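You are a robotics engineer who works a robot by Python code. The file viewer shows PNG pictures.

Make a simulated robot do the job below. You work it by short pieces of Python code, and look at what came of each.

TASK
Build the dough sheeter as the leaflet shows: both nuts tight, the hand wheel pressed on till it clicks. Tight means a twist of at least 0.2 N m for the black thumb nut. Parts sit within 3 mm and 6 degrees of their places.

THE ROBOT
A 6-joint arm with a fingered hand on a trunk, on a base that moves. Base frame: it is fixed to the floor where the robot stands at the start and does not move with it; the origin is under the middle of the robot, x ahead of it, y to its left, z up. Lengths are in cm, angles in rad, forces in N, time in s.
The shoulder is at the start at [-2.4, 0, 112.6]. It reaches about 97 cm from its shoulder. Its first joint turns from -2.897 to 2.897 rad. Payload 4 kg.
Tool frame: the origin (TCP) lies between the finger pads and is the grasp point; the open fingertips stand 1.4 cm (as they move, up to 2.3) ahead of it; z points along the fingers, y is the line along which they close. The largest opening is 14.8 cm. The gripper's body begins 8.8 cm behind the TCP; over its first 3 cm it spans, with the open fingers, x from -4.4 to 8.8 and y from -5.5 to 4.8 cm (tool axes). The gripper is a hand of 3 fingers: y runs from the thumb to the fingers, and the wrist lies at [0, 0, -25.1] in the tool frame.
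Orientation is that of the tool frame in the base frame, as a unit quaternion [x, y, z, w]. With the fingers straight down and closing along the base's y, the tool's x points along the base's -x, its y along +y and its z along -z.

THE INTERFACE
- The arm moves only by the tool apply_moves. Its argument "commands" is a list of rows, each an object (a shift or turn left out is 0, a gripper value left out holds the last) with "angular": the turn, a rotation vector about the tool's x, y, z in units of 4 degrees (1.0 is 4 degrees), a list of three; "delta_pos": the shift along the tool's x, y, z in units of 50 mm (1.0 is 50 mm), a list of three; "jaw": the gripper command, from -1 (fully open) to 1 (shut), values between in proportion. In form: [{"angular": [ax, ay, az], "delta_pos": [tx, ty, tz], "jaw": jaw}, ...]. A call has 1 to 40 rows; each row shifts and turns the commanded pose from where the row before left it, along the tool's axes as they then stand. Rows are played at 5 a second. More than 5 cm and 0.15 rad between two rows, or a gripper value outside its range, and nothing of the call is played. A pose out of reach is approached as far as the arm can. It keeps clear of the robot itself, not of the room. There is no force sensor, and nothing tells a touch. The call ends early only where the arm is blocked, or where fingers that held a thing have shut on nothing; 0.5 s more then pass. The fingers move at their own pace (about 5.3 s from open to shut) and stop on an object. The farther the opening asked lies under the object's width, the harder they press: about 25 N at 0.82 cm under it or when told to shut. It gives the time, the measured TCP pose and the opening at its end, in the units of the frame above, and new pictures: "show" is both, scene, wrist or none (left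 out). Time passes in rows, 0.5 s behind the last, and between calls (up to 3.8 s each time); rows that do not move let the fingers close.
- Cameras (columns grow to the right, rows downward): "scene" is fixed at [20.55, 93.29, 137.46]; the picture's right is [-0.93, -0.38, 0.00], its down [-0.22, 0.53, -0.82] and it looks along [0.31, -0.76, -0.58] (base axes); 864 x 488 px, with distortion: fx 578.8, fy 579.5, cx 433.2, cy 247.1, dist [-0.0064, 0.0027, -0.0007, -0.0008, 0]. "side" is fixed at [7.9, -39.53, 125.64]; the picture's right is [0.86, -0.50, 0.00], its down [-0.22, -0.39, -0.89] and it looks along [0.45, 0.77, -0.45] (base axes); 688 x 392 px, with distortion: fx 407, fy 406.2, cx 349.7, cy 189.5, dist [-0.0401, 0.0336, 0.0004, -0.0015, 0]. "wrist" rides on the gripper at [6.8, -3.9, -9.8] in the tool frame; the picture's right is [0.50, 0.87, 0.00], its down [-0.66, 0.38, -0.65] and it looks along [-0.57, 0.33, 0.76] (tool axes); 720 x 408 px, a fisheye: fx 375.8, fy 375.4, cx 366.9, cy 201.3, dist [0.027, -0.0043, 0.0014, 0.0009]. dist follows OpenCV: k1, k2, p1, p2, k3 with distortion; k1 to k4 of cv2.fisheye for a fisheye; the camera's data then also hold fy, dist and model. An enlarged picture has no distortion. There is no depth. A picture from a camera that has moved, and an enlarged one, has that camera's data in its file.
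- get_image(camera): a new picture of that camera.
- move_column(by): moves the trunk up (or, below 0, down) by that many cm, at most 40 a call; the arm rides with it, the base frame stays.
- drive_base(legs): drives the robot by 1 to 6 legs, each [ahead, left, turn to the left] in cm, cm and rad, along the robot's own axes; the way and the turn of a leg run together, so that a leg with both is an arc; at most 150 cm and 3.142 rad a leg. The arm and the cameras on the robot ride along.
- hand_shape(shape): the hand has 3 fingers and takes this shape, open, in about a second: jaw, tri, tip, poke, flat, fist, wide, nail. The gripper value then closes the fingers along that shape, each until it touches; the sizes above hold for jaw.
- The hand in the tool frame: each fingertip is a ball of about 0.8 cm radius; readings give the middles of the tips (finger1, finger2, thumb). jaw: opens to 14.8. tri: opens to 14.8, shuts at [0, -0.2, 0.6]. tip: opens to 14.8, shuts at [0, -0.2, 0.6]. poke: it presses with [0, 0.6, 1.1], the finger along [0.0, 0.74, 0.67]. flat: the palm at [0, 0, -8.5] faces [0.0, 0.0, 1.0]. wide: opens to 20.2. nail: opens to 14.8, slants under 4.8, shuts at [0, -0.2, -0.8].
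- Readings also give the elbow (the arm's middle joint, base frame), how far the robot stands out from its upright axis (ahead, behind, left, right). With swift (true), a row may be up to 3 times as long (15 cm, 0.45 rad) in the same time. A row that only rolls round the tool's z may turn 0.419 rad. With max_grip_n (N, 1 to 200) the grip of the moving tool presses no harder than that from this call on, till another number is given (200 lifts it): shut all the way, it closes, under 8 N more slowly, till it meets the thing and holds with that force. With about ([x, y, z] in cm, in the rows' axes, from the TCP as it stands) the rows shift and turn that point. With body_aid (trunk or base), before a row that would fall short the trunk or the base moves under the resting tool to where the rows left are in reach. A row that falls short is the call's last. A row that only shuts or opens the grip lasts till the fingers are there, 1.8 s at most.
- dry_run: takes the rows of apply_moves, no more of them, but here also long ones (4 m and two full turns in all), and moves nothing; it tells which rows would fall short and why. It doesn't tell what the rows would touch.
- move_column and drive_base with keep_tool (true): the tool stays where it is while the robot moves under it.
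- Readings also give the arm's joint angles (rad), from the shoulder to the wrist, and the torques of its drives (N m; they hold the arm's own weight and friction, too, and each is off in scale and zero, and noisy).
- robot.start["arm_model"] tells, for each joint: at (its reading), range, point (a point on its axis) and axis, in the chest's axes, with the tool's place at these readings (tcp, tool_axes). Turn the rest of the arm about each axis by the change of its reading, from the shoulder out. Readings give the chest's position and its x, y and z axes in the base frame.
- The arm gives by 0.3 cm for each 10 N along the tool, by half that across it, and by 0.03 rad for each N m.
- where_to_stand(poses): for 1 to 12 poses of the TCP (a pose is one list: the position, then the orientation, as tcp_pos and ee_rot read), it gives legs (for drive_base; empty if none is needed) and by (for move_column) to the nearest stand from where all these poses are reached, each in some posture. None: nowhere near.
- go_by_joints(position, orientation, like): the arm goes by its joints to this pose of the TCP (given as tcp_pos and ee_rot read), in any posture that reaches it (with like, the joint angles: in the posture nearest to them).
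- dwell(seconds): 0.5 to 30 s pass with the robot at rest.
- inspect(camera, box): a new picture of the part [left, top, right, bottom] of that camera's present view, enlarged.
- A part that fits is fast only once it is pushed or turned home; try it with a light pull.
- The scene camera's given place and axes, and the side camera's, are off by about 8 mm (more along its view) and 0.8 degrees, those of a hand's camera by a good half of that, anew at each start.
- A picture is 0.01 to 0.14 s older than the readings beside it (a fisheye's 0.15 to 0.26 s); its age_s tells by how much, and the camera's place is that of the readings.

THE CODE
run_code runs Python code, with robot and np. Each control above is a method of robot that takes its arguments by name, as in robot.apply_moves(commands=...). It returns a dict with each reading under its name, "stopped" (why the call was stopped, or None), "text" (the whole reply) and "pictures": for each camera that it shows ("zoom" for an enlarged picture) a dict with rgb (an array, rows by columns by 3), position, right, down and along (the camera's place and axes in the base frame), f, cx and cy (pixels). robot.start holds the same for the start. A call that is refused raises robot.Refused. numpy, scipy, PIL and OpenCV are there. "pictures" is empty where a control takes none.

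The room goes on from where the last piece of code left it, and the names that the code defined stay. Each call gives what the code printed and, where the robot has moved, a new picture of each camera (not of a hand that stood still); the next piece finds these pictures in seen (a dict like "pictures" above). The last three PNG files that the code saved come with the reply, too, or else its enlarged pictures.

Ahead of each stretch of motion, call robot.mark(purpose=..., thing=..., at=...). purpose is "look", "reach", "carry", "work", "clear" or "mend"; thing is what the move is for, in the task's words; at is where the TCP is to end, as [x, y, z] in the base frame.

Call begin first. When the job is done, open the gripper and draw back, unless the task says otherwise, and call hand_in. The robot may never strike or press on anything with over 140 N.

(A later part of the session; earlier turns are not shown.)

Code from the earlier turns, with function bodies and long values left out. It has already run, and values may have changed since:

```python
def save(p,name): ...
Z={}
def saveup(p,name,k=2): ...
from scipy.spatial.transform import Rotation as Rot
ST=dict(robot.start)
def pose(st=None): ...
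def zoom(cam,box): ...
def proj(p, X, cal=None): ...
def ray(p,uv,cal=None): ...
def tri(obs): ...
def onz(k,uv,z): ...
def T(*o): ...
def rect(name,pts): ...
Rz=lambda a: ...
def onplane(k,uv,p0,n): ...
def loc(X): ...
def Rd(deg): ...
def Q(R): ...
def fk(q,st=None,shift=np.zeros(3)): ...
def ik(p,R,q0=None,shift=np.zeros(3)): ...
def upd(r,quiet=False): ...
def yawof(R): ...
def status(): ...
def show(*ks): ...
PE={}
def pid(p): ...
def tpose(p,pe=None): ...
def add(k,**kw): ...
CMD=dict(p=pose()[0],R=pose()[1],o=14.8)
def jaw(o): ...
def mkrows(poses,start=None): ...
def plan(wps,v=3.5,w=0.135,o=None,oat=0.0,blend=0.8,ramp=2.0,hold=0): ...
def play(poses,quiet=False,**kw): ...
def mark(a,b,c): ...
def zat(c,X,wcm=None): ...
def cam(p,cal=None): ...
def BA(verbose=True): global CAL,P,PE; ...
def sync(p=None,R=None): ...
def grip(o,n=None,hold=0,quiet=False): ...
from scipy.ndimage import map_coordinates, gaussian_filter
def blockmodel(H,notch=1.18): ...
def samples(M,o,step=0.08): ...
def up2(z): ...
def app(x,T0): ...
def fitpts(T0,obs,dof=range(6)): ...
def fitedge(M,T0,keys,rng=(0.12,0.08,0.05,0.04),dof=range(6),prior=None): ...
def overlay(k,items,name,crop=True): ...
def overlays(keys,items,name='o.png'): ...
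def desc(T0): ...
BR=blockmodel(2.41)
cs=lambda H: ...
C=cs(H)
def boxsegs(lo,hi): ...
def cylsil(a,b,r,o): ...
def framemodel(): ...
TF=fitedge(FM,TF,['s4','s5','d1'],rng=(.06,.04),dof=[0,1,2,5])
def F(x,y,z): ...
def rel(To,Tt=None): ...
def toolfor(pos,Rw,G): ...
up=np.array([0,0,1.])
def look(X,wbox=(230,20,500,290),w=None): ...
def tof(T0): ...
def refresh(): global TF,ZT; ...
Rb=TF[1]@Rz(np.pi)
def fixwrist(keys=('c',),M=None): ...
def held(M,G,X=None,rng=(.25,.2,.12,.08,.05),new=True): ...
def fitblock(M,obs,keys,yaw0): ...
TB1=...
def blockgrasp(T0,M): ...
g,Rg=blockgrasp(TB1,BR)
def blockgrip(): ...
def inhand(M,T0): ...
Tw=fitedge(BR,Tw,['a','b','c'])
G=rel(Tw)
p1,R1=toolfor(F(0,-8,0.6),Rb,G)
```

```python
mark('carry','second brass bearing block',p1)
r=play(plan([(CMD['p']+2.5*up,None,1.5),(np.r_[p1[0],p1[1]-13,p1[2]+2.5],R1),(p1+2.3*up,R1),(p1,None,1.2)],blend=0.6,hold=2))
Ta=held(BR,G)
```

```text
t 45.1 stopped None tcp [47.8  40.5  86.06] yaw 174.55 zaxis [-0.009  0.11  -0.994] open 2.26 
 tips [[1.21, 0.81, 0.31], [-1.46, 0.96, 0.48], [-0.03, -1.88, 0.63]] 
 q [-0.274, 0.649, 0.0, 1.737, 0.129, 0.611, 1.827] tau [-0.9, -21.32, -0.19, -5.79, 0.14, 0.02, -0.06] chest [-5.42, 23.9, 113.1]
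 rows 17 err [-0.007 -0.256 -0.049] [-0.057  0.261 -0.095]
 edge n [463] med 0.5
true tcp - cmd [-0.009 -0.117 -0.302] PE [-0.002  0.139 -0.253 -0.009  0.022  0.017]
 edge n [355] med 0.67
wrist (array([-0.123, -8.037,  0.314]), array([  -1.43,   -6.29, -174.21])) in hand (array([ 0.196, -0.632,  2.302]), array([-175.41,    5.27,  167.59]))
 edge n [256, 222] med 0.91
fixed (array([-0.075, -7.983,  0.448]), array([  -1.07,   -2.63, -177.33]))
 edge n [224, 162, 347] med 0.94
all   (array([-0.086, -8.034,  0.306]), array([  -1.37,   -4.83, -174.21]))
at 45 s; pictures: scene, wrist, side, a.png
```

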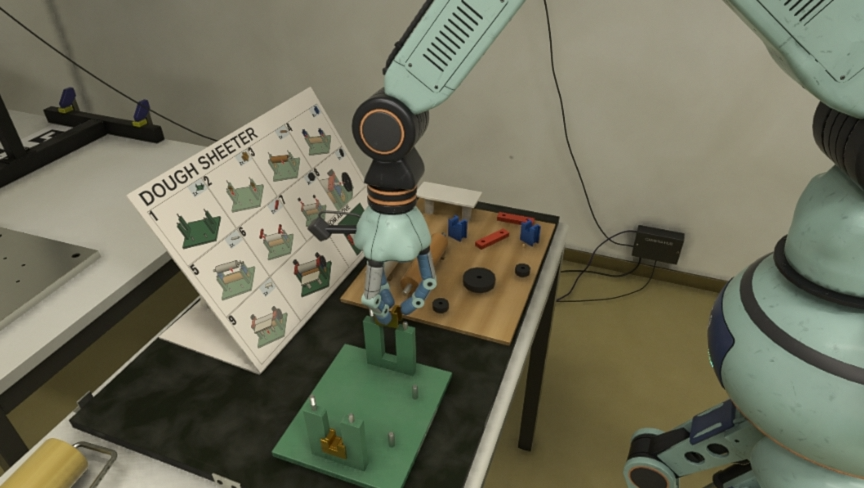

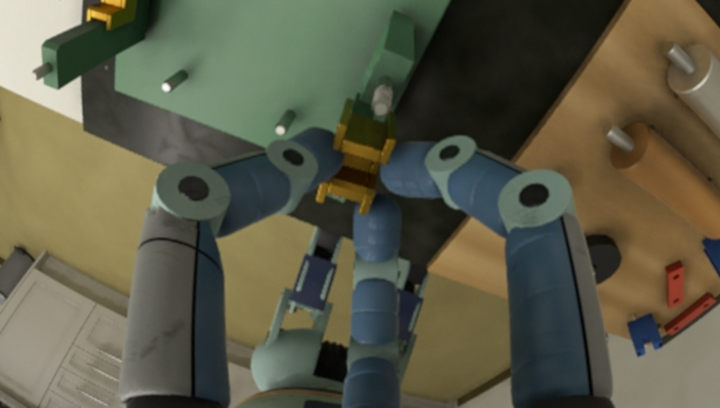

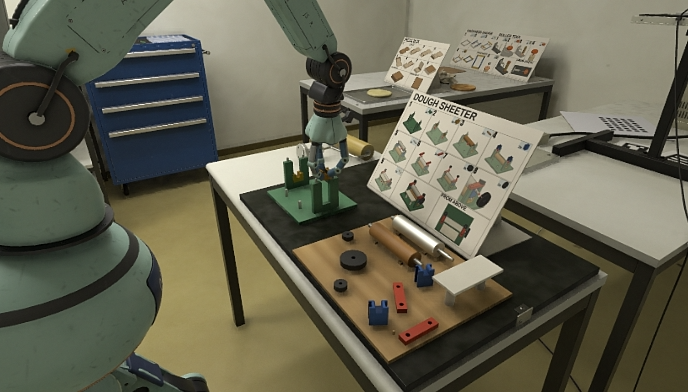

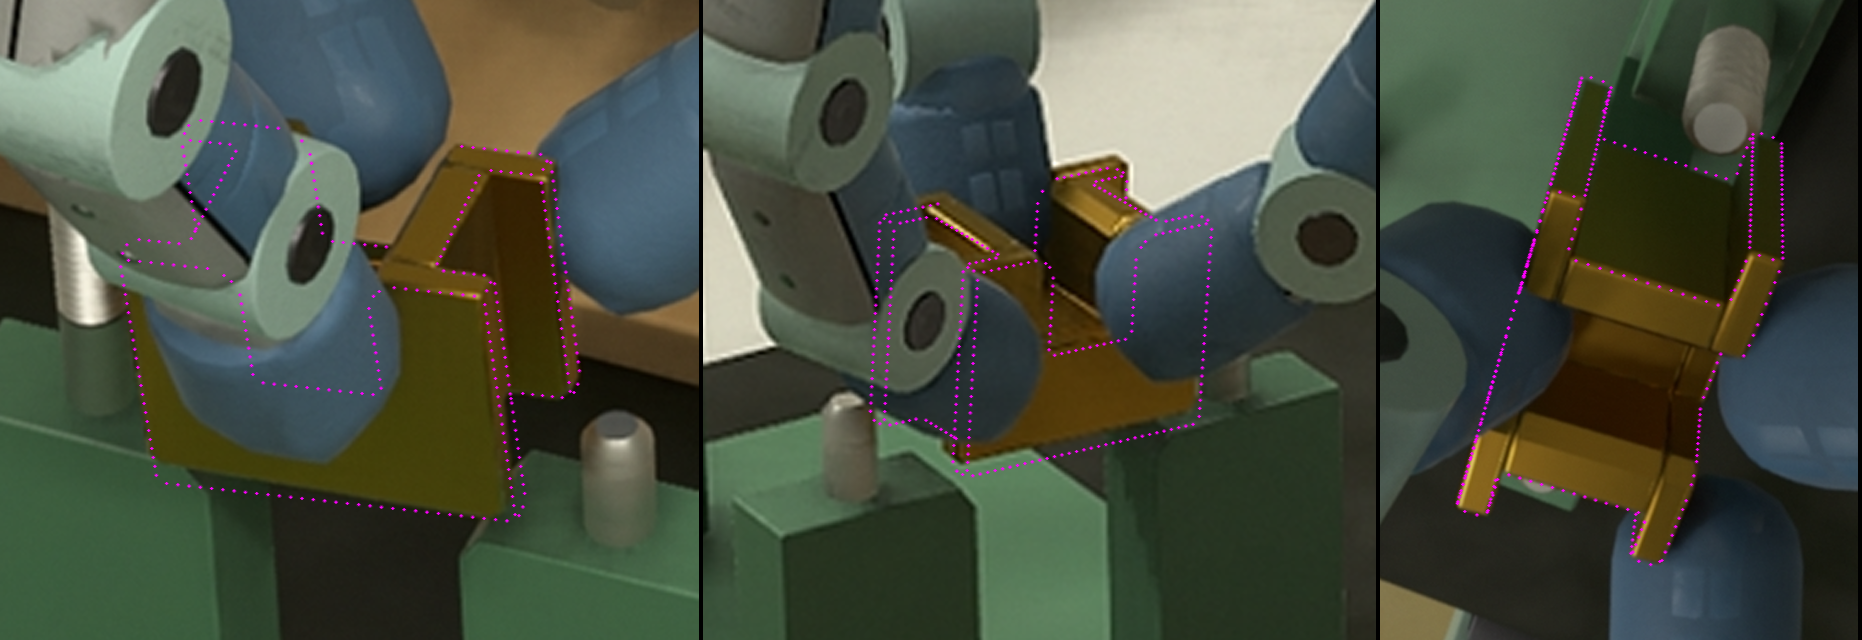

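```python
def held(M,G,X=None,rng=(.25,.2,.12,.08,.05),new=True):
    if new: look(CMD['p']+CMD['R']@G[0] if X is None else X)
    p,R=pose(); PE[tuple(p)]=np.r_[(CMD['p']-p)*.5,0,0,0]; p,R=tpose(Z['c']); T0=(p+R@G[0],R@G[1])
    Tw=fitedge(M,T0,['c'],rng=rng); print('wrist',desc(tof(Tw)),'in hand',desc(rel(Tw,(p,R))))
    Tf=fitedge(M,Tw,['a','b'],rng=rng[:3],dof=[0,1,2]); Tf=fitedge(M,Tf,['a','b']); print('fixed',desc(tof(Tf)))
    cM=M.get('c',np.array([0,0,M.get('H',0)/2])); PE[pid(Z['c'])][:3]+=Tf[0]+Tf[1]@cM-Tw[0]-Tw[1]@cM
    Ta=fitedge(M,Tf,['a','b','c']); print('all  ',desc(tof(Ta)))
    overlays(['a','b','c'],[(M,Ta)],'a.png')
    return Ta
Ta=held(BR,G,new=False)
```

```text
edge n [355] med 0.67
wrist (array([-0.054, -8.035,  0.604]), array([  -1.79,   -4.97, -175.15])) in hand (array([ 0.196, -0.632,  2.302]), array([-175.41,    5.27,  167.59]))
 edge n [289, 246] med 2.26
 edge n [244, 226] med 0.9
fixed (array([-0.075, -7.982,  0.449]), array([  -1.06,   -2.65, -177.31]))
 edge n [241, 222, 338] med 0.98
all   (array([-0.082, -7.967,  0.424]), array([  -1.82,   -3.08, -175.27]))
at 45 s; pictures: a.png
```

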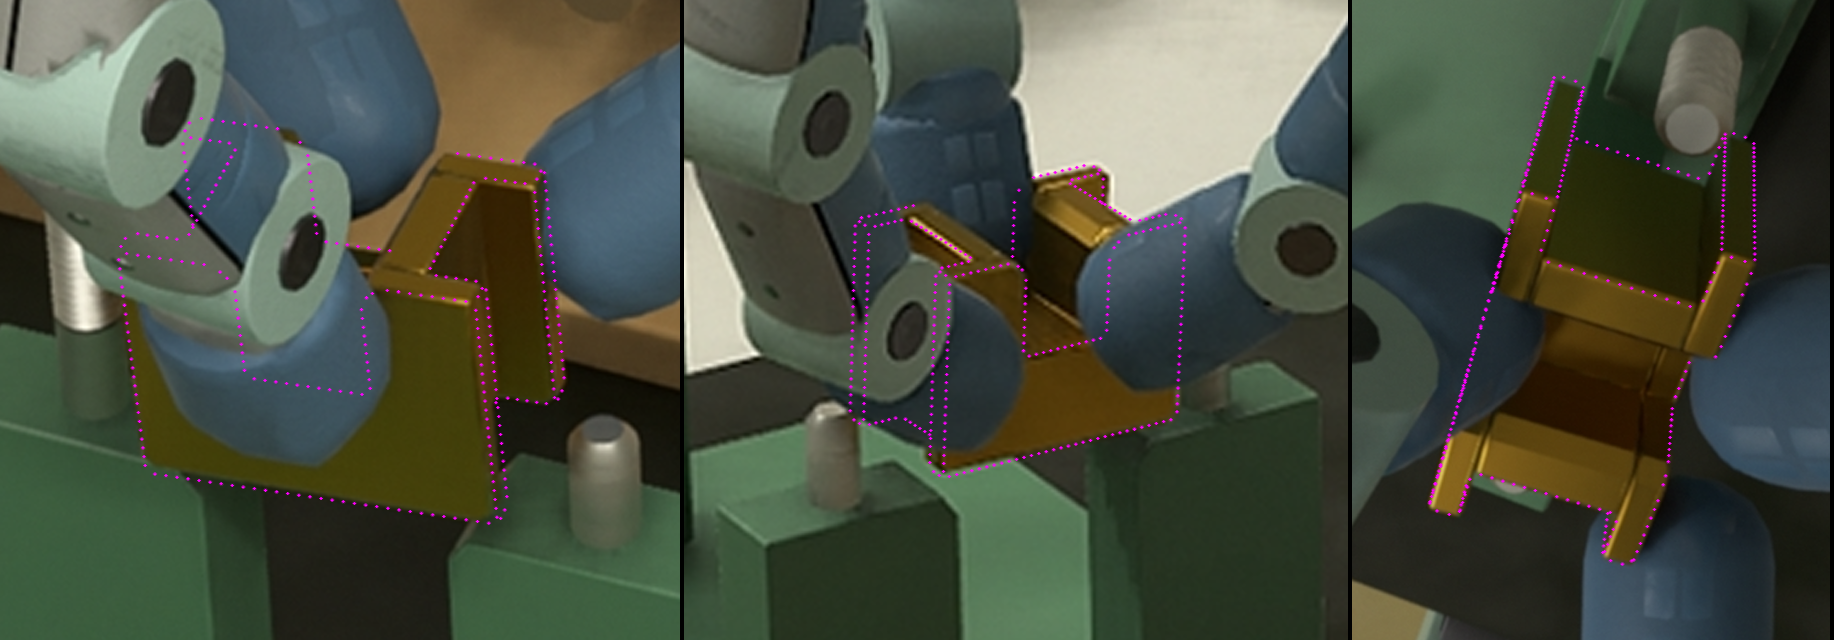

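```python
Ta=(F(-.07,-7.98,.45),TF[1]@Rot.from_euler('xyz',[-1.5,-3.1,-175.9],degrees=True).as_matrix())
G=rel(Ta)
p1,R1=toolfor(F(0,-8,0.25),Rb,G); p2,_=toolfor(F(0,-8,-0.8),Rb,G)
mark('carry','second brass bearing block',p2)
r=play(plan([(p1,R1),(p2,None)],v=0.4,w=0.035,blend=0.3,hold=1))
Ta=held(BR,G)
```

```text
t 47.4 stopped None tcp [47.66 40.74 84.8 ] yaw 170.58 zaxis [ 0.056  0.092 -0.994] open 2.26 
 tips [[0.87, 0.71, 0.19], [-1.23, 1.0, 0.45], [-0.03, -1.88, 0.63]] 
 q [-0.293, 0.649, 0.0, 1.794, 0.07, 0.496, 1.962] tau [-0.58, -20.69, 0.04, -5.63, 0.11, -0.09, -0.05] chest [-5.41, 23.9, 113.1]
 rows 9 err [-0.03  -0.073 -0.058] [ 0.219  0.17  -0.011]
 edge n [341] med 0.7
wrist (array([ 0.038, -7.942, -0.639]), array([  -0.01,    0.28, -179.78])) in hand (array([ 0.225, -0.646,  2.296]), array([-174.91,    3.16,  167.98]))
 edge n [308, 254] med 1.96
 edge n [270, 239] med 0.72
fixed (array([ 0.06 , -7.985, -0.716]), array([   2.19,    1.23, -179.35]))
 edge n [256, 241, 298] med 0.7
all   (array([ 0.054, -7.974, -0.724]), array([   1.01,    0.93, -179.55]))
at 47 s; pictures: scene, wrist, side, a.png
```

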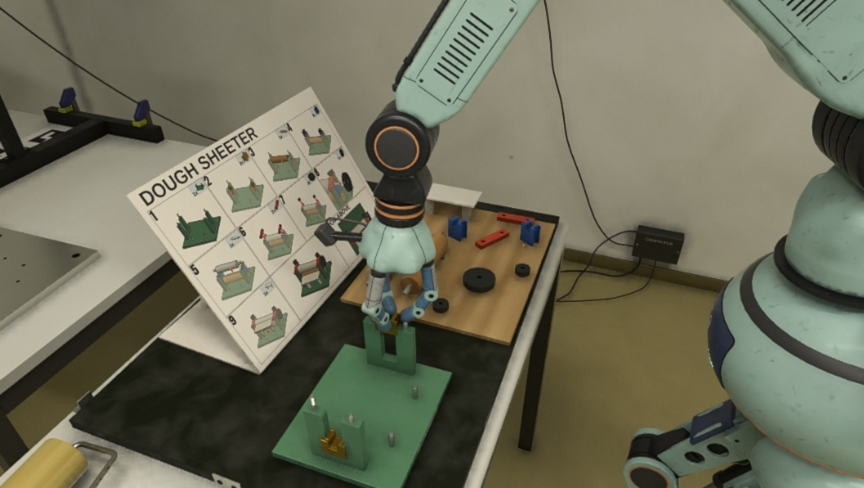

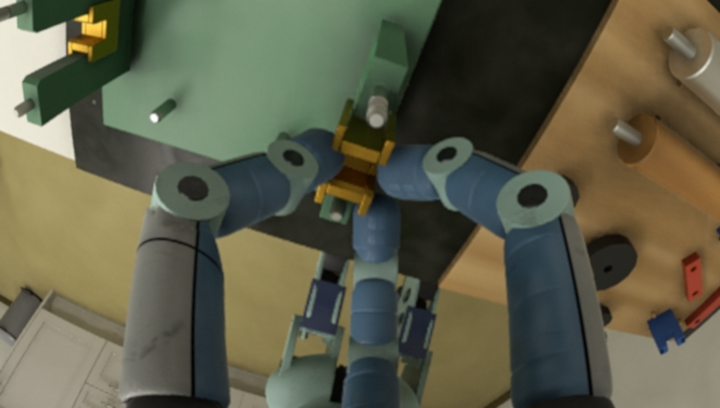

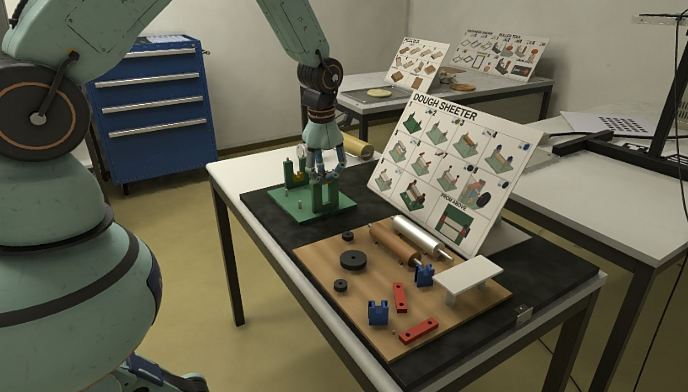

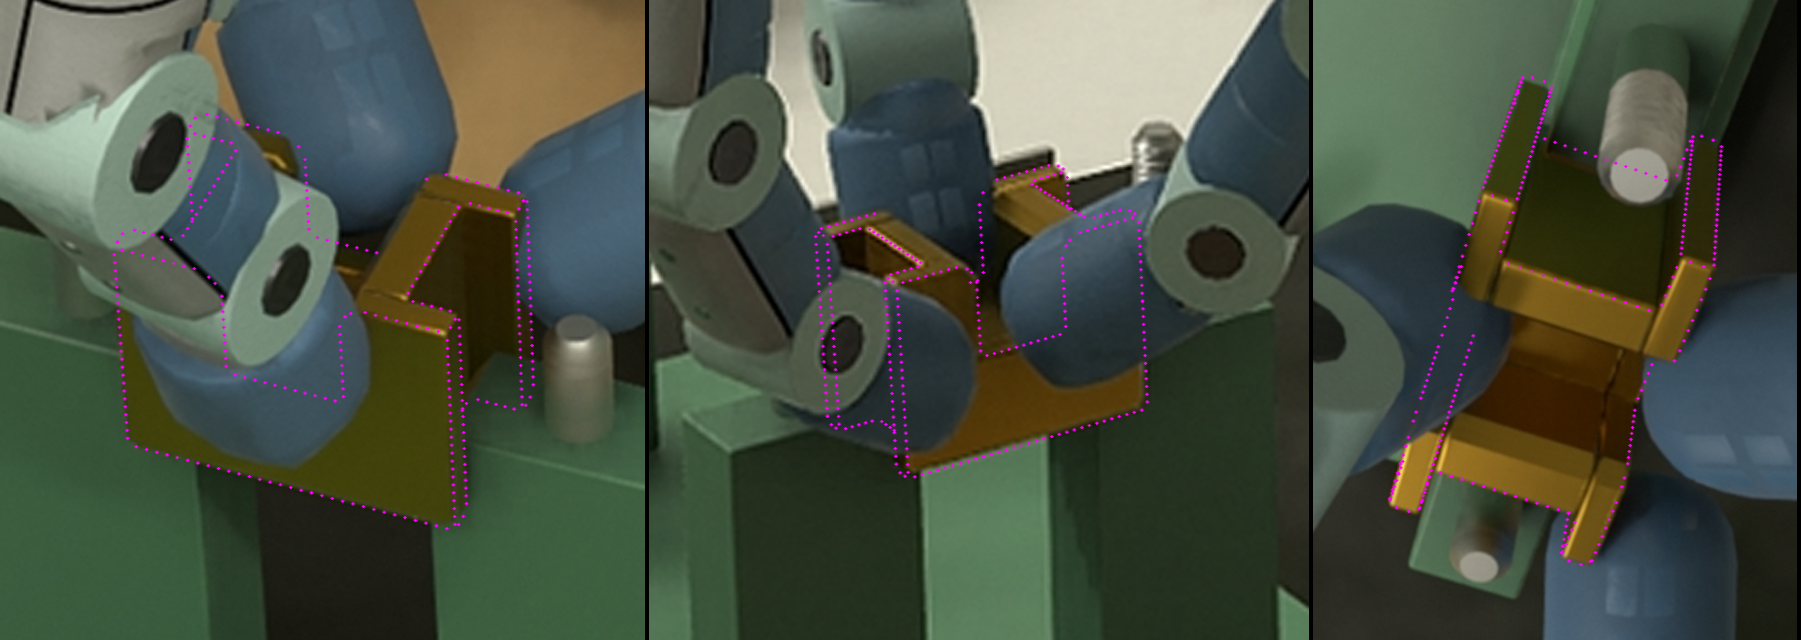

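```python
p2=CMD['p']+[-0.04,0,-5.58]
mark('carry','second brass bearing block',p2)
r=play(plan([(p2,None)],v=0.9))
def circ(c,ax,r,n=36,ph=0):
    c=np.array(c,float); e=[np.eye(3)[i] for i in range(3) if i!=ax]; a=np.linspace(0,2*np.pi,n+1)+ph
    pts=c+r*(np.cos(a)[:,None]*e[0]+np.sin(a)[:,None]*e[1]); return list(zip(pts[:-1],pts[1:]))
def rollermodel(Rr=1.88,L=6.93,e0=9.1,e1=9.1,rs=0.48,ext=None):
    def fn(o):
        S=cylsil((0,-L+.1,0),(0,L-.1,0),Rr,o)
        for s,e in((-1,e0),(1,e1)):
            near=o[1]*s>L
            S+=cylsil((0,s*(L+(0 if near else 1.2)),0),(0,s*e,0),rs,o)
            for (y,rr,nr) in((s*(L-.04),Rr-.03,near),(s*e,rs-.02,o[1]*s>e)):
                for a,b in circ((0,y,0),1,rr,36 if rr>1 else 12):
                    m=(a+b)/2; 
                    if nr or (o-m)@(m*[1,0,1])>0: S.append((a,b))
        if ext: S+=cylsil((0,-e0,0),(0,-ext+.2,0),0.42,o)
        return S
    return dict(S=np.zeros((0,2,3)),B=[],fn=fn,c=np.zeros(3))
for z in (76.42,76.5):
  print(z,'wood',onz('s3',(713,946),z),onz('s3',(780,850),z),onz('d2',(988,418),z),onz('d2',(1042,459),z))
  print(z,'steel',onz('s3',(281,840),z),onz('s3',(355,746),z),onz('d2',(1171,344),z),onz('d2',(1240,393),z),onz('d2',(1279,421),z))
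WM=rollermodel(); SM=rollermodel(e0=9.6,ext=11.05)
TW=fitedge(WM,(np.array([52.65,18.45,76.45]),Rz(np.radians(1.4))),['s3','d2'],rng=(.3,.2,.1,.06),dof=[0,1,2,3,5]); print(desc(TW))
TS=fitedge(SM,(np.array([59.15,18.6,76.45]),Rz(np.radians(1.4))),['s3','d2'],rng=(.3,.2,.1,.06),dof=[0,1,2,3,5]); print(desc(TS))
overlay('s3',[(WM,TW),(SM,TS)],'a.png');overlay('d2',[(WM,TW),(SM,TS)],'b.png');overlay('w6',[(WM,TW),(SM,TS)],'c.png');
```

```text
t 49.7 stopped None tcp [47.79 40.93 79.38] yaw 170.57 zaxis [ 0.058  0.092 -0.994] open 2.18 
 tips [[1.13, 0.82, 0.3], [-1.19, 1.05, 0.36], [-0.01, -1.79, 0.56]] 
 q [-0.291, 0.766, 0.0, 1.766, 0.084, 0.405, 1.943] tau [-1.97, -21.53, 0.1, -5.04, 0.15, -0.26, -0.02] chest [-5.42, 23.88, 113.1]
 rows 9 err [0.14  0.117 0.102] [ 0.21   0.056 -0.017]
76.42 wood [52.422 27.654 76.42 ] [52.428 25.445 76.42 ] [52.831 11.56  76.42 ] [52.923  9.443 76.42 ]
76.42 steel [58.874 27.857 76.42 ] [58.886 25.61  76.42 ] [59.308 11.687 76.42 ] [59.369  9.01  76.42 ] [59.392  7.544 76.42 ]
76.5 wood [52.379 27.74  76.5  ] [52.386 25.534 76.5  ] [52.757 11.477 76.5  ] [52.849  9.363 76.5  ]
76.5 steel [58.823 27.943 76.5  ] [58.835 25.699 76.5  ] [59.224 11.603 76.5  ] [59.285  8.931 76.5  ] [59.308  7.467 76.5  ]
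 edge n [334, 490] med 0.59
(array([52.759, 18.552, 76.361]), array([-0.37,  0.01,  1.31]))
 edge n [400, 469] med 0.55
(array([59.225, 18.654, 76.379]), array([ 0.37, -0.01,  1.72]))
at 50 s; pictures: scene, wrist, side, a.png, b.png, c.png
```

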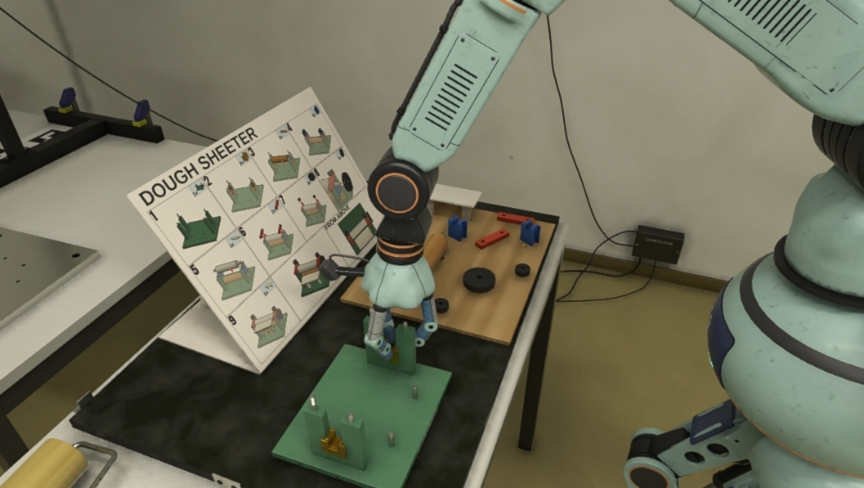

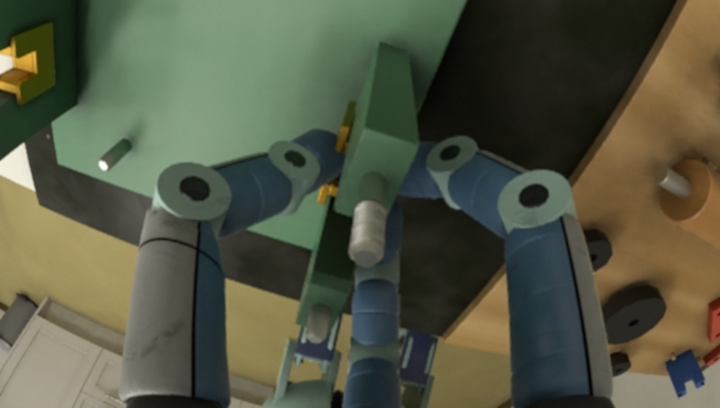

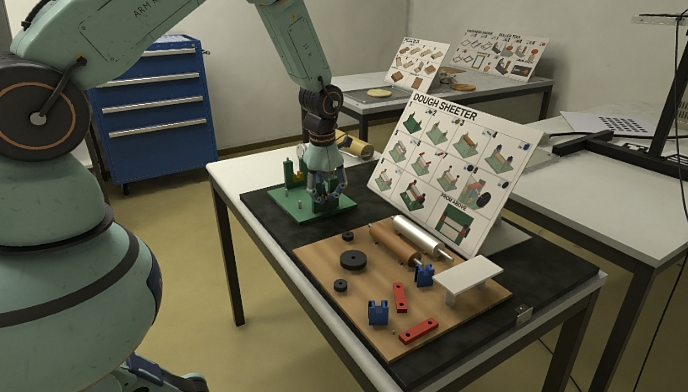

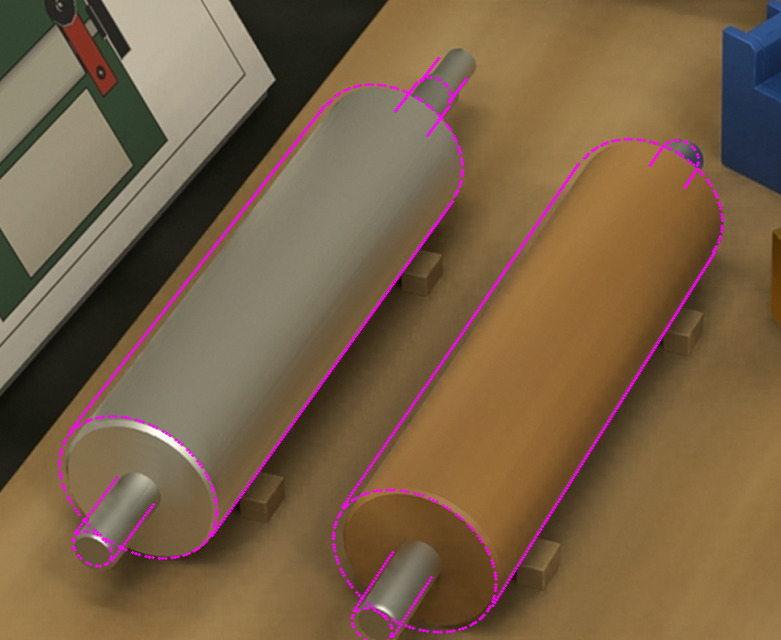

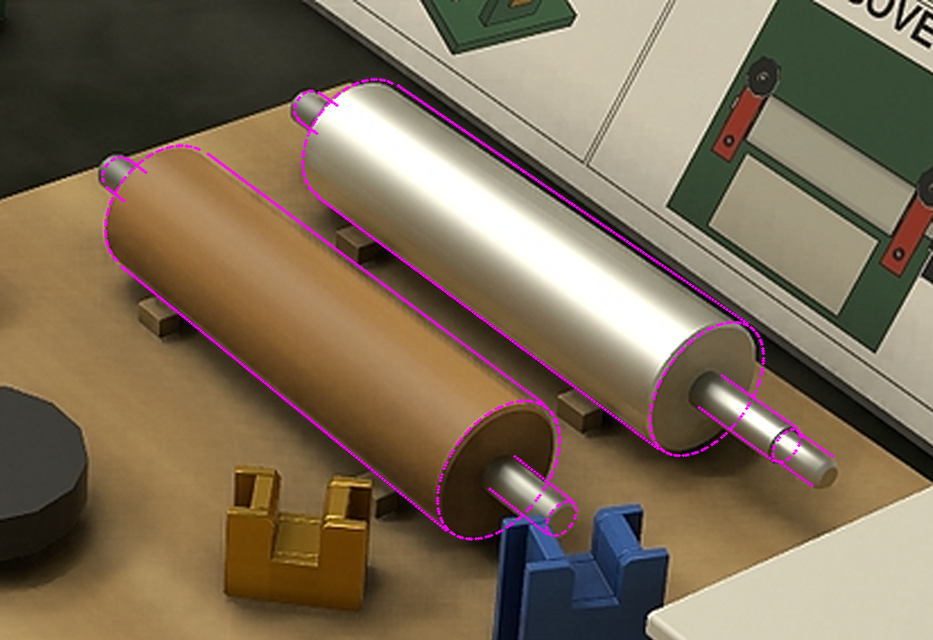

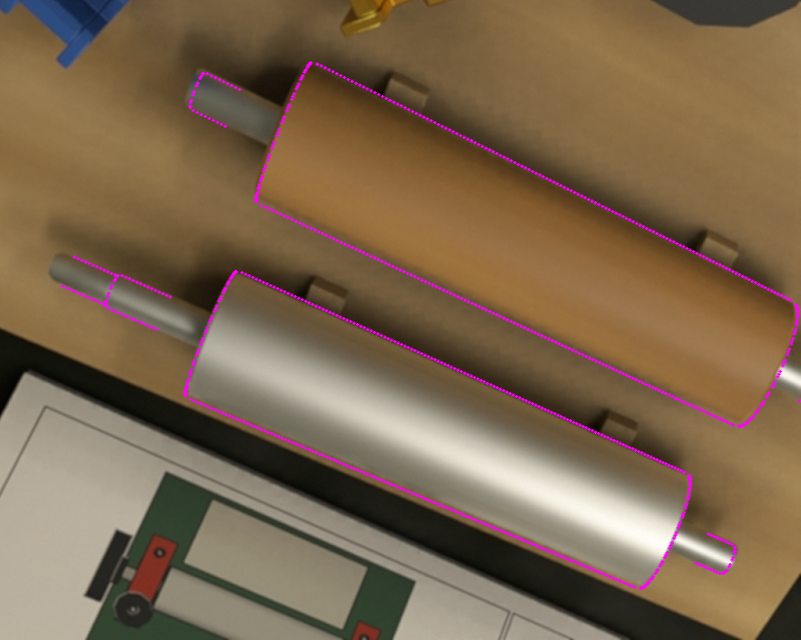

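```python
def score(M,T0,keys):
    tot=[]
    for k in keys:
        z=Z[k]; o=(cam(z)[0]-T0[0])@T0[1]; X,D=samples(M,o); W=T0[0]+X@T0[1].T
        u=proj(z,W); tn=proj(z,W+0.01*D@T0[1].T)-u; tn/=np.linalg.norm(tn,axis=1)[:,None]+1e-12; nn=np.c_[-tn[:,1],tn[:,0]]; im=up2(z)
        f=lambda q:np.stack([map_coordinates(im[...,c],[q[:,1],q[:,0]],order=1,mode='nearest') for c in range(3)],-1)
        tot.append(np.sqrt(np.linalg.norm(f(u+nn)-f(u-nn),axis=1)).mean())
    return np.mean(tot)
import io,contextlib
def silent(f,*a,**k):
    with contextlib.redirect_stdout(io.StringIO()): return f(*a,**k)
for Rr in(1.76,1.79,1.82):
  for L in(6.85,6.92,6.98):
    M=rollermodel(Rr,L,9.12,9.12,0.46); t=silent(fitedge,M,(np.array([52.68,18.55,76.37]),Rz(np.radians(1.4))),['s3','d2','w6'],rng=(.2,.1,.06),dof=[0,1,2,5]); print(Rr,L,round(score(M,t,['s3','d2','w6']),3),desc(t))
```

```text
1.76 6.85 0.805 (array([52.599, 18.473, 76.441]), array([0.  , 0.  , 1.55]))
1.76 6.92 0.832 (array([52.617, 18.52 , 76.398]), array([0.  , 0.  , 1.47]))
1.76 6.98 0.851 (array([52.636, 18.504, 76.366]), array([0.  , 0.  , 1.46]))
1.79 6.85 0.879 (array([52.64 , 18.474, 76.416]), array([0.  , 0.  , 1.47]))
1.79 6.92 0.895 (array([52.648, 18.524, 76.4  ]), array([0.  , 0.  , 1.44]))
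1.79 6.98 0.883 (array([52.644, 18.581, 76.403]), array([0.  , 0.  , 1.46]))
1.82 6.85 0.836 (array([52.672, 18.484, 76.393]), array([0.  , 0.  , 1.43]))
1.82 6.92 0.835 (array([52.679, 18.527, 76.378]), array([0.  , 0.  , 1.42]))
1.82 6.98 0.823 (array([52.673, 18.587, 76.387]), array([0.  , 0.  , 1.45]))
at 50 s; pictures: none, as the robot has not moved
```

```python
WM=rollermodel(1.795,6.92,9.12,9.12,0.46); SM=rollermodel(1.795,6.92,9.6,9.12,0.46,ext=11.05)
TW=fitedge(WM,(np.array([52.65,18.52,76.39]),Rz(np.radians(1.45))),['s3','d2'],dof=[0,1,2,5]); print(desc(TW))
TS=fitedge(SM,(np.array([59.13,18.68,76.39]),Rz(np.radians(1.45))),['s3','d2'],dof=[0,1,2,5]); print(desc(TS))
Rg=Rd(1.45-90); g=TW[0]+0.87*Rg[:,1]+[0,0,0.42]
mark('clear','second brass bearing block',CMD['p']+9*up)
grip(3.8,quiet=True)
mark('reach','wooden roller',g)
a=np.r_[CMD['p'][:2],88.8]
ps=plan([(a,None,2.5),(g+7*up,Rg),(g+2.5*up,None,2.5),(g,None,1.3)],blend=0.6,o=6.5,oat=0.2)
r=play(ps)
look(g,w=26,wbox=(160,0,568,408)); show('a','b'); saveup(zat('scene',F(0,-8,-4)),'c.png',1)
```

```text
edge n [490, 569] med 0.42
(array([52.646, 18.541, 76.4  ]), array([0.  , 0.  , 1.45]))
 edge n [561, 619] med 0.36
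(array([59.116, 18.686, 76.403]), array([0.  , 0.  , 1.52]))
t 55.7 stopped None tcp [53.52 18.41 76.56] yaw -88.70 zaxis [-0.001  0.001 -1.   ] open 6.52 
 tips [[3.52, 1.97, 0.59], [-3.58, 1.97, 0.63], [0.04, -4.04, 0.53]] 
 q [0.096, 0.901, 0.0, 1.531, 0.024, 0.581, -0.143] tau [0.21, -23.18, -0.3, -4.95, 0.04, 0.03, -0.05] chest [-5.42, 23.9, 113.1]
 rows 23 err [ 0.004 -0.153 -0.26 ] [ 0.08   0.082 -0.153]
at 56 s; pictures: scene, wrist, side, a.png, b.png, c.png
```

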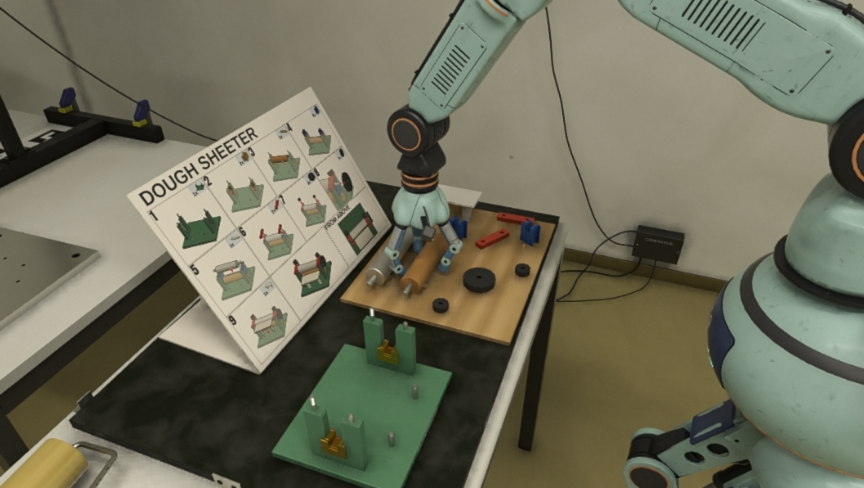

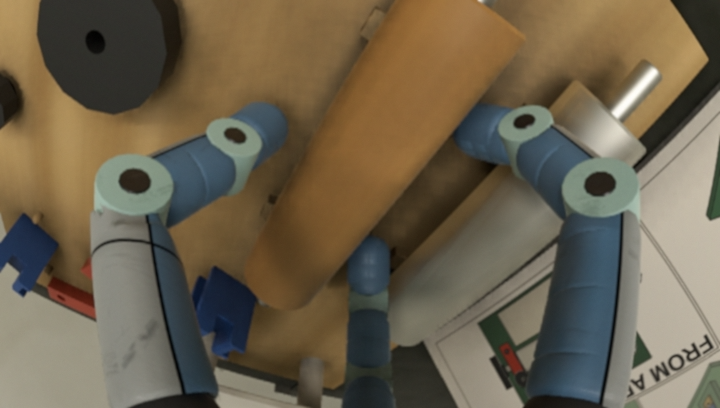

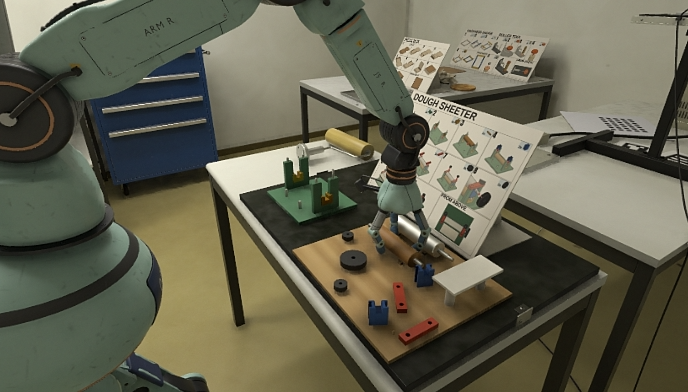

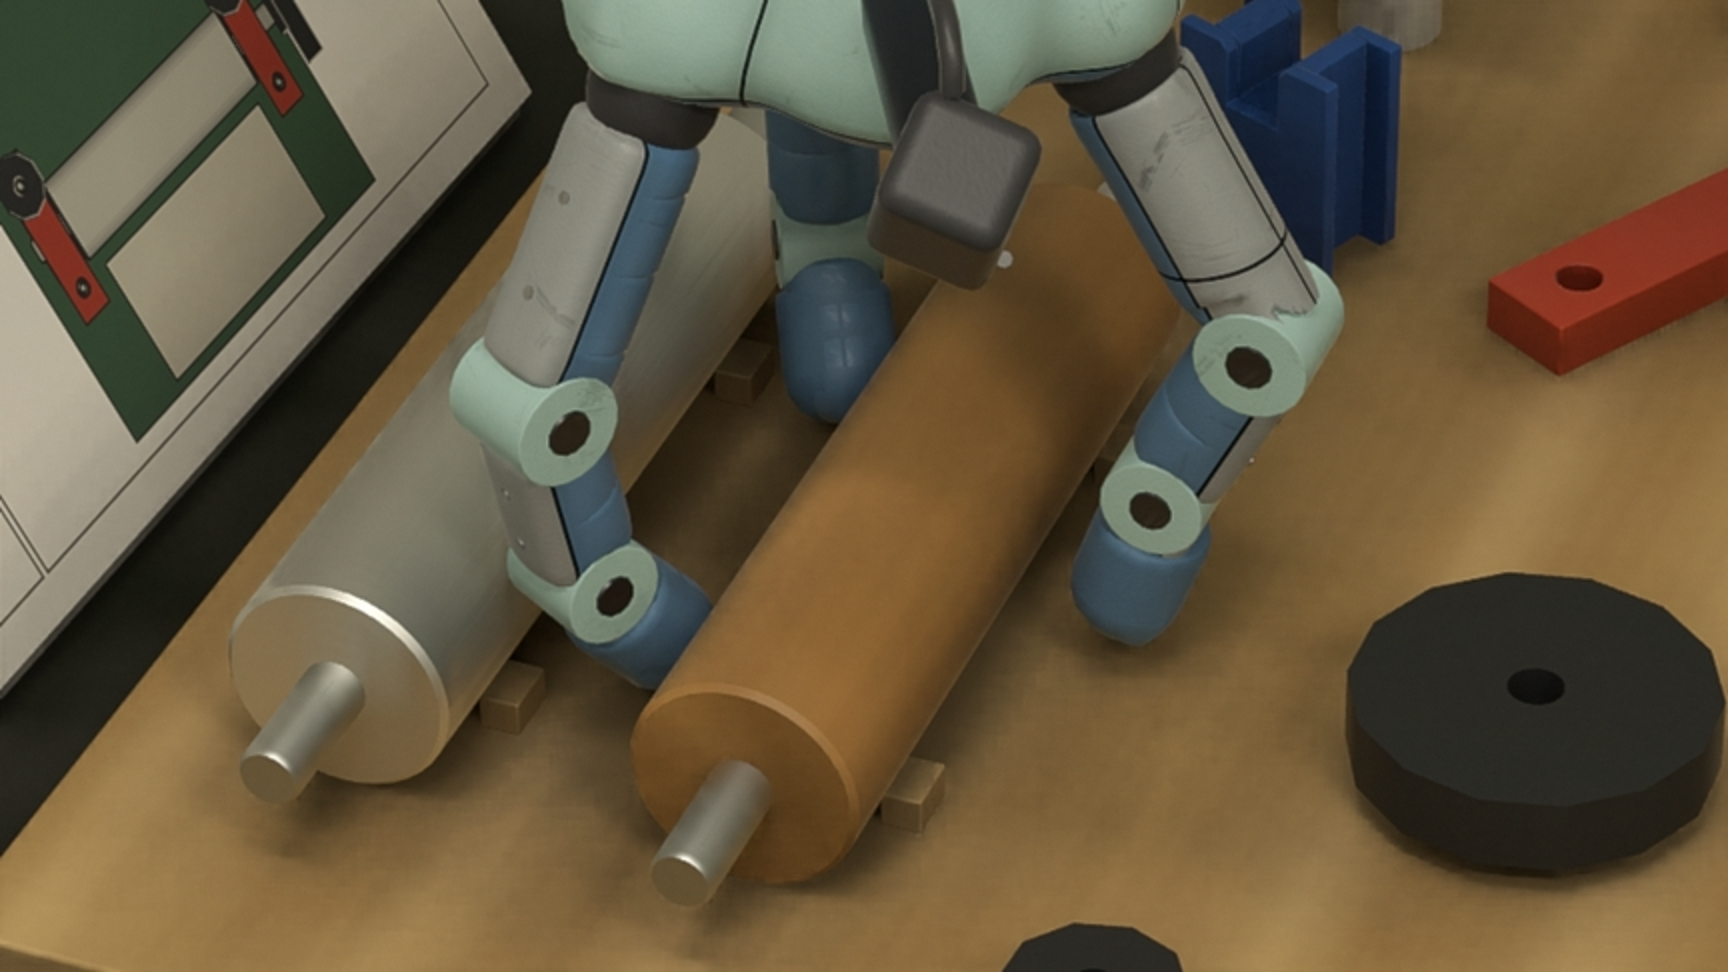

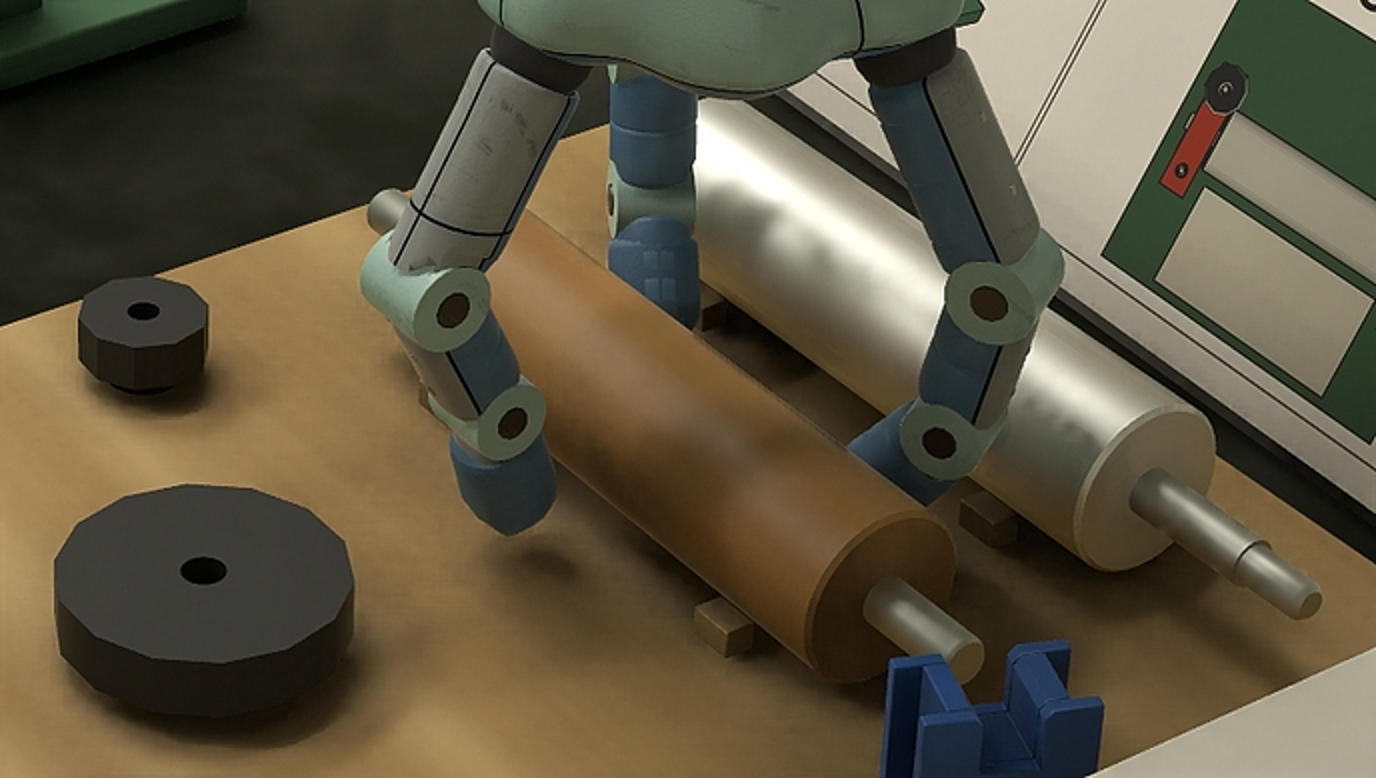

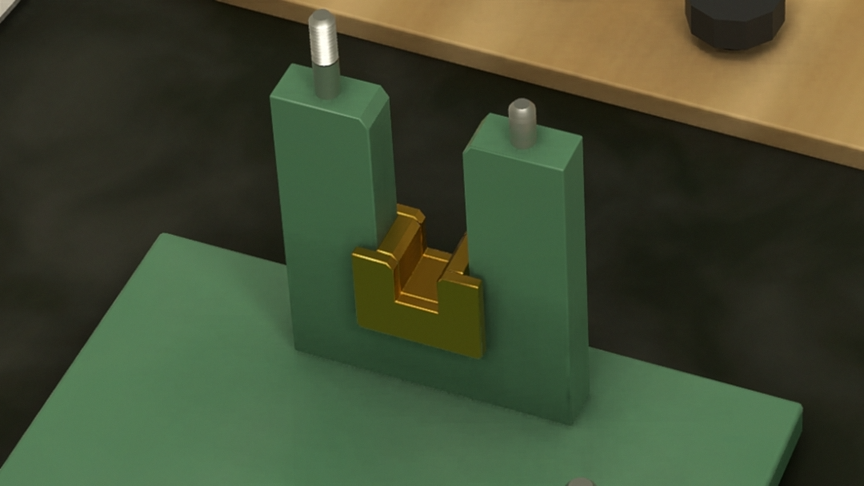

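```python
r=grip(4.6,14,hold=3)
WB=(160,0,568,408)
def rollerfit(M,T0,rng=(.5,.35,.2,.12,.08,.05)):
    look(T0[0],w=27,wbox=WB)
    Tr=fitedge(M,T0,['a','b'],rng=rng,dof=[0,1,2,3,5]); y=Tr[1][:,1]; x=np.cross(y,up); x/=np.linalg.norm(x); Tr=(Tr[0],np.c_[x,y,np.cross(x,y)])
    print('world',desc(Tr),'frame',desc(tof(Tr)),'hand',desc(rel(Tr)))
    overlays(['a','b'],[(M,Tr)],'a.png'); return Tr
Tr=rollerfit(WM,TW)
```

```text
t 57.8 stopped None tcp [53.55 18.41 76.58] yaw -88.70 zaxis [ 0.  0. -1.] open 4.7 
 tips [[2.53, 1.71, 0.48], [-2.54, 1.65, 0.5], [0.03, -3.29, 0.54]] 
 q [0.096, 0.901, 0.0, 1.531, 0.024, 0.579, -0.143] tau [0.28, -23.22, -0.29, -4.89, 0.04, 0.12, -0.02] chest [-5.41, 23.9, 113.1]
 edge n [431, 510] med 0.48
world (array([52.66 , 18.555, 76.375]), array([-0.26,  0.  ,  1.34])) frame (array([  3.513, -31.156,  -6.883]), array([-0.26,  0.  , -1.28])) hand (array([ 0.014, -0.856,  0.445]), array([179.74,   0.  ,  90.11]))
at 58 s; pictures: scene, wrist, side, a.png
```

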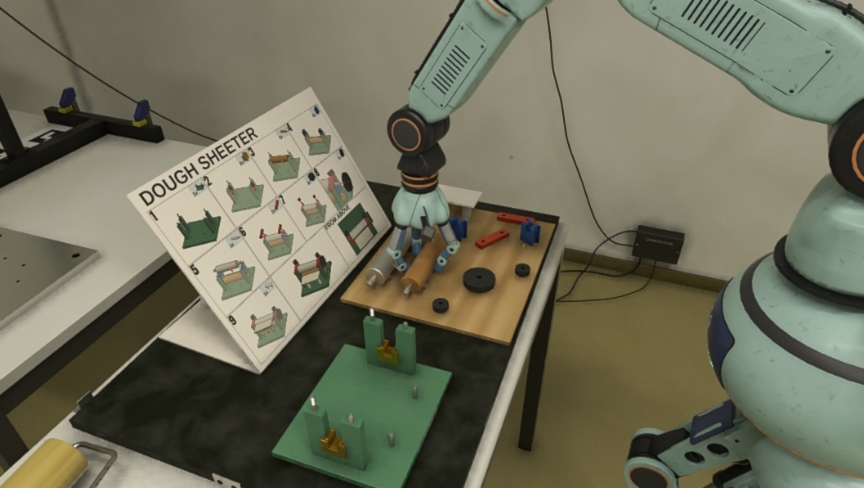

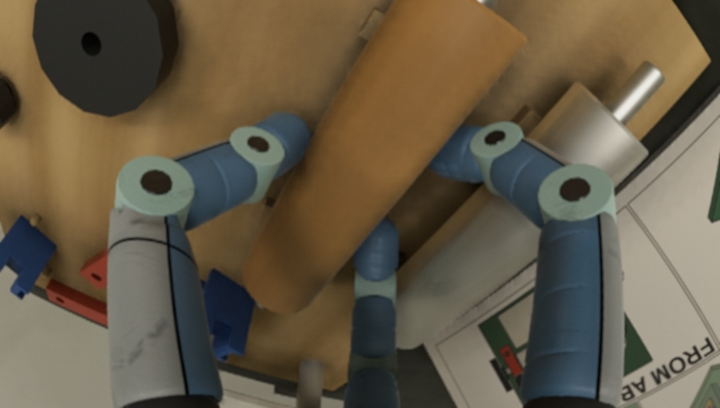

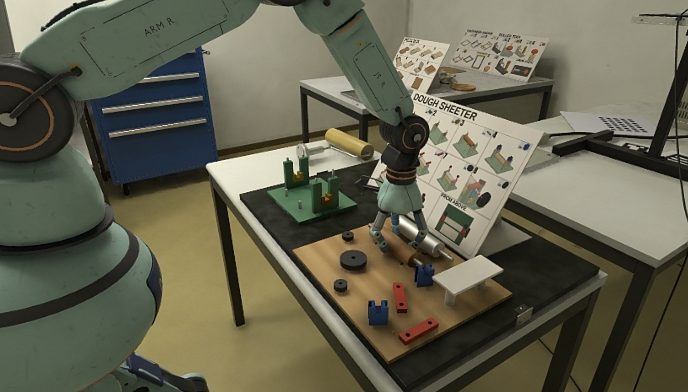

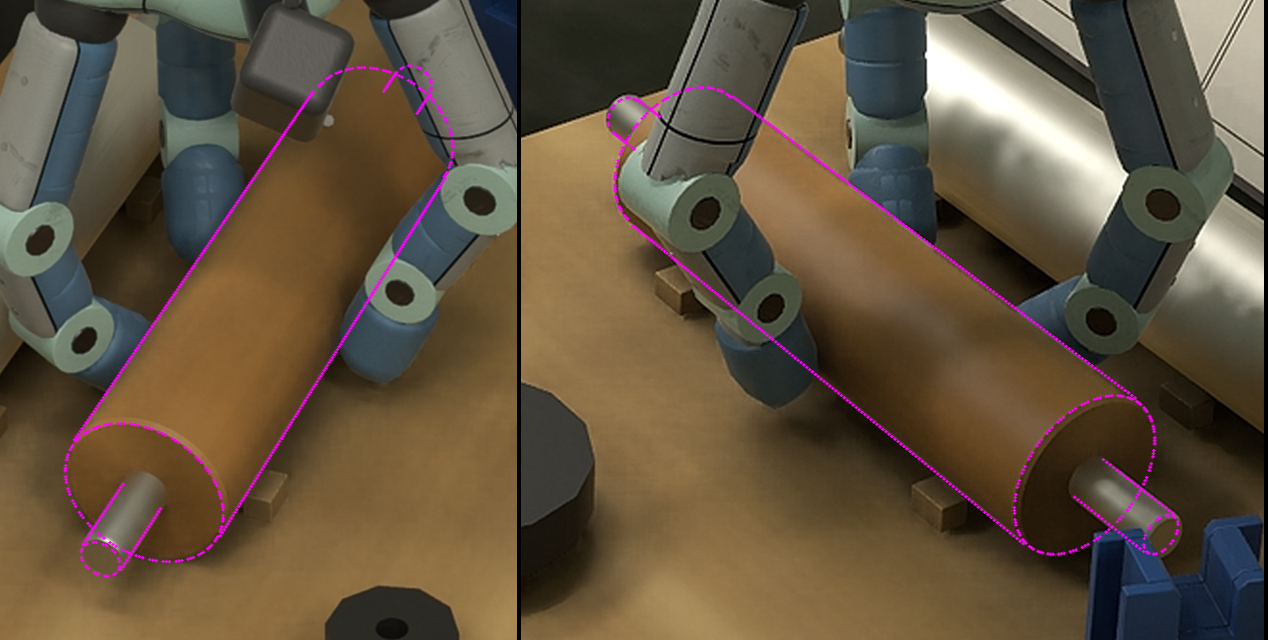

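```python
G=rel((Tr[0],TW[1])); p1,R1=toolfor(F(0,0,2.0),TF[1],G)
mark('carry','wooden roller',p1)
r=play(plan([(CMD['p']+3*up,None,1.3),(np.r_[51,26,p1[2]+3.8],R1),(p1+3.6*up,R1),(p1,None,1.5)],v=3,blend=0.7,hold=1))
Tr=rollerfit(WM,(F(0,0,2),TF[1]))
```

```text
STOPPED clock: 61.6
tcp_pos: [48.54, 49.54, 87.1]
ee_rot: [0.691, 0.723, 0.0, -0.001]
opening: 4.6
shape: jaw
fingertips: [[2.58, 1.43, 0.61], [-2.74, 1.49, 0.58], [-0.01, -3.11, 0.55]]
joint angles: [-0.471, 0.724, 0.0, 1.543, -0.084, 0.759, 0.478]
joint torques: [-1.0, -22.68, 0.07, -5.98, 0.14, 0.11, -0.04]
elbow: [25.63, 36.46, 134.39]
joints allow a turn about the tool's z of: [2.443, -3.491]
trunk travel left (down, up): [-27.6, 4.1]
robot x, y, heading: [-0.02, 24.14, -0.002]
stands out: [54.4, 27.7, 36.6, 26.0]
chest position: [-5.39, 23.91, 113.1]
chest axes: [[0.9913, -0.0031, -0.1317], [0.0032, 1.0, -0.0001], [0.1317, -0.0003, 0.9913]]
stopped in row 18: the held thing left the tool; the commanded pose is now the measured one
t 61.6 stopped stopped in row 18: the held thing left the tool; the commanded pose is now the measured one tcp [48.54 49.54 87.1 ] yaw -87.41 zaxis [-0.001  0.001 -1.   ] open 4.6 
 tips [[2.58, 1.43, 0.61], [-2.74, 1.49, 0.58], [-0.01, -3.11, 0.55]] 
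 q [-0.471, 0.724, 0.0, 1.543, -0.084, 0.759, 0.478] tau [-1.0, -22.68, 0.07, -5.98, 0.14, 0.11, -0.04] chest [-5.39, 23.91, 113.1]
 rows 20 err [0. 0. 0.] [0. 0. 0.]
 edge n [87, 170] med 1.07
world (array([47.736, 49.63 , 85.428]), array([-2.26,  0.  ,  2.47])) frame (array([0.015, 0.112, 2.17 ]), array([-2.26,  0.  , -0.15])) hand (array([ 0.124, -0.797,  1.673]), array([177.66,   0.08,  90.12]))
at 62 s; pictures: scene, wrist, side, a.png
```

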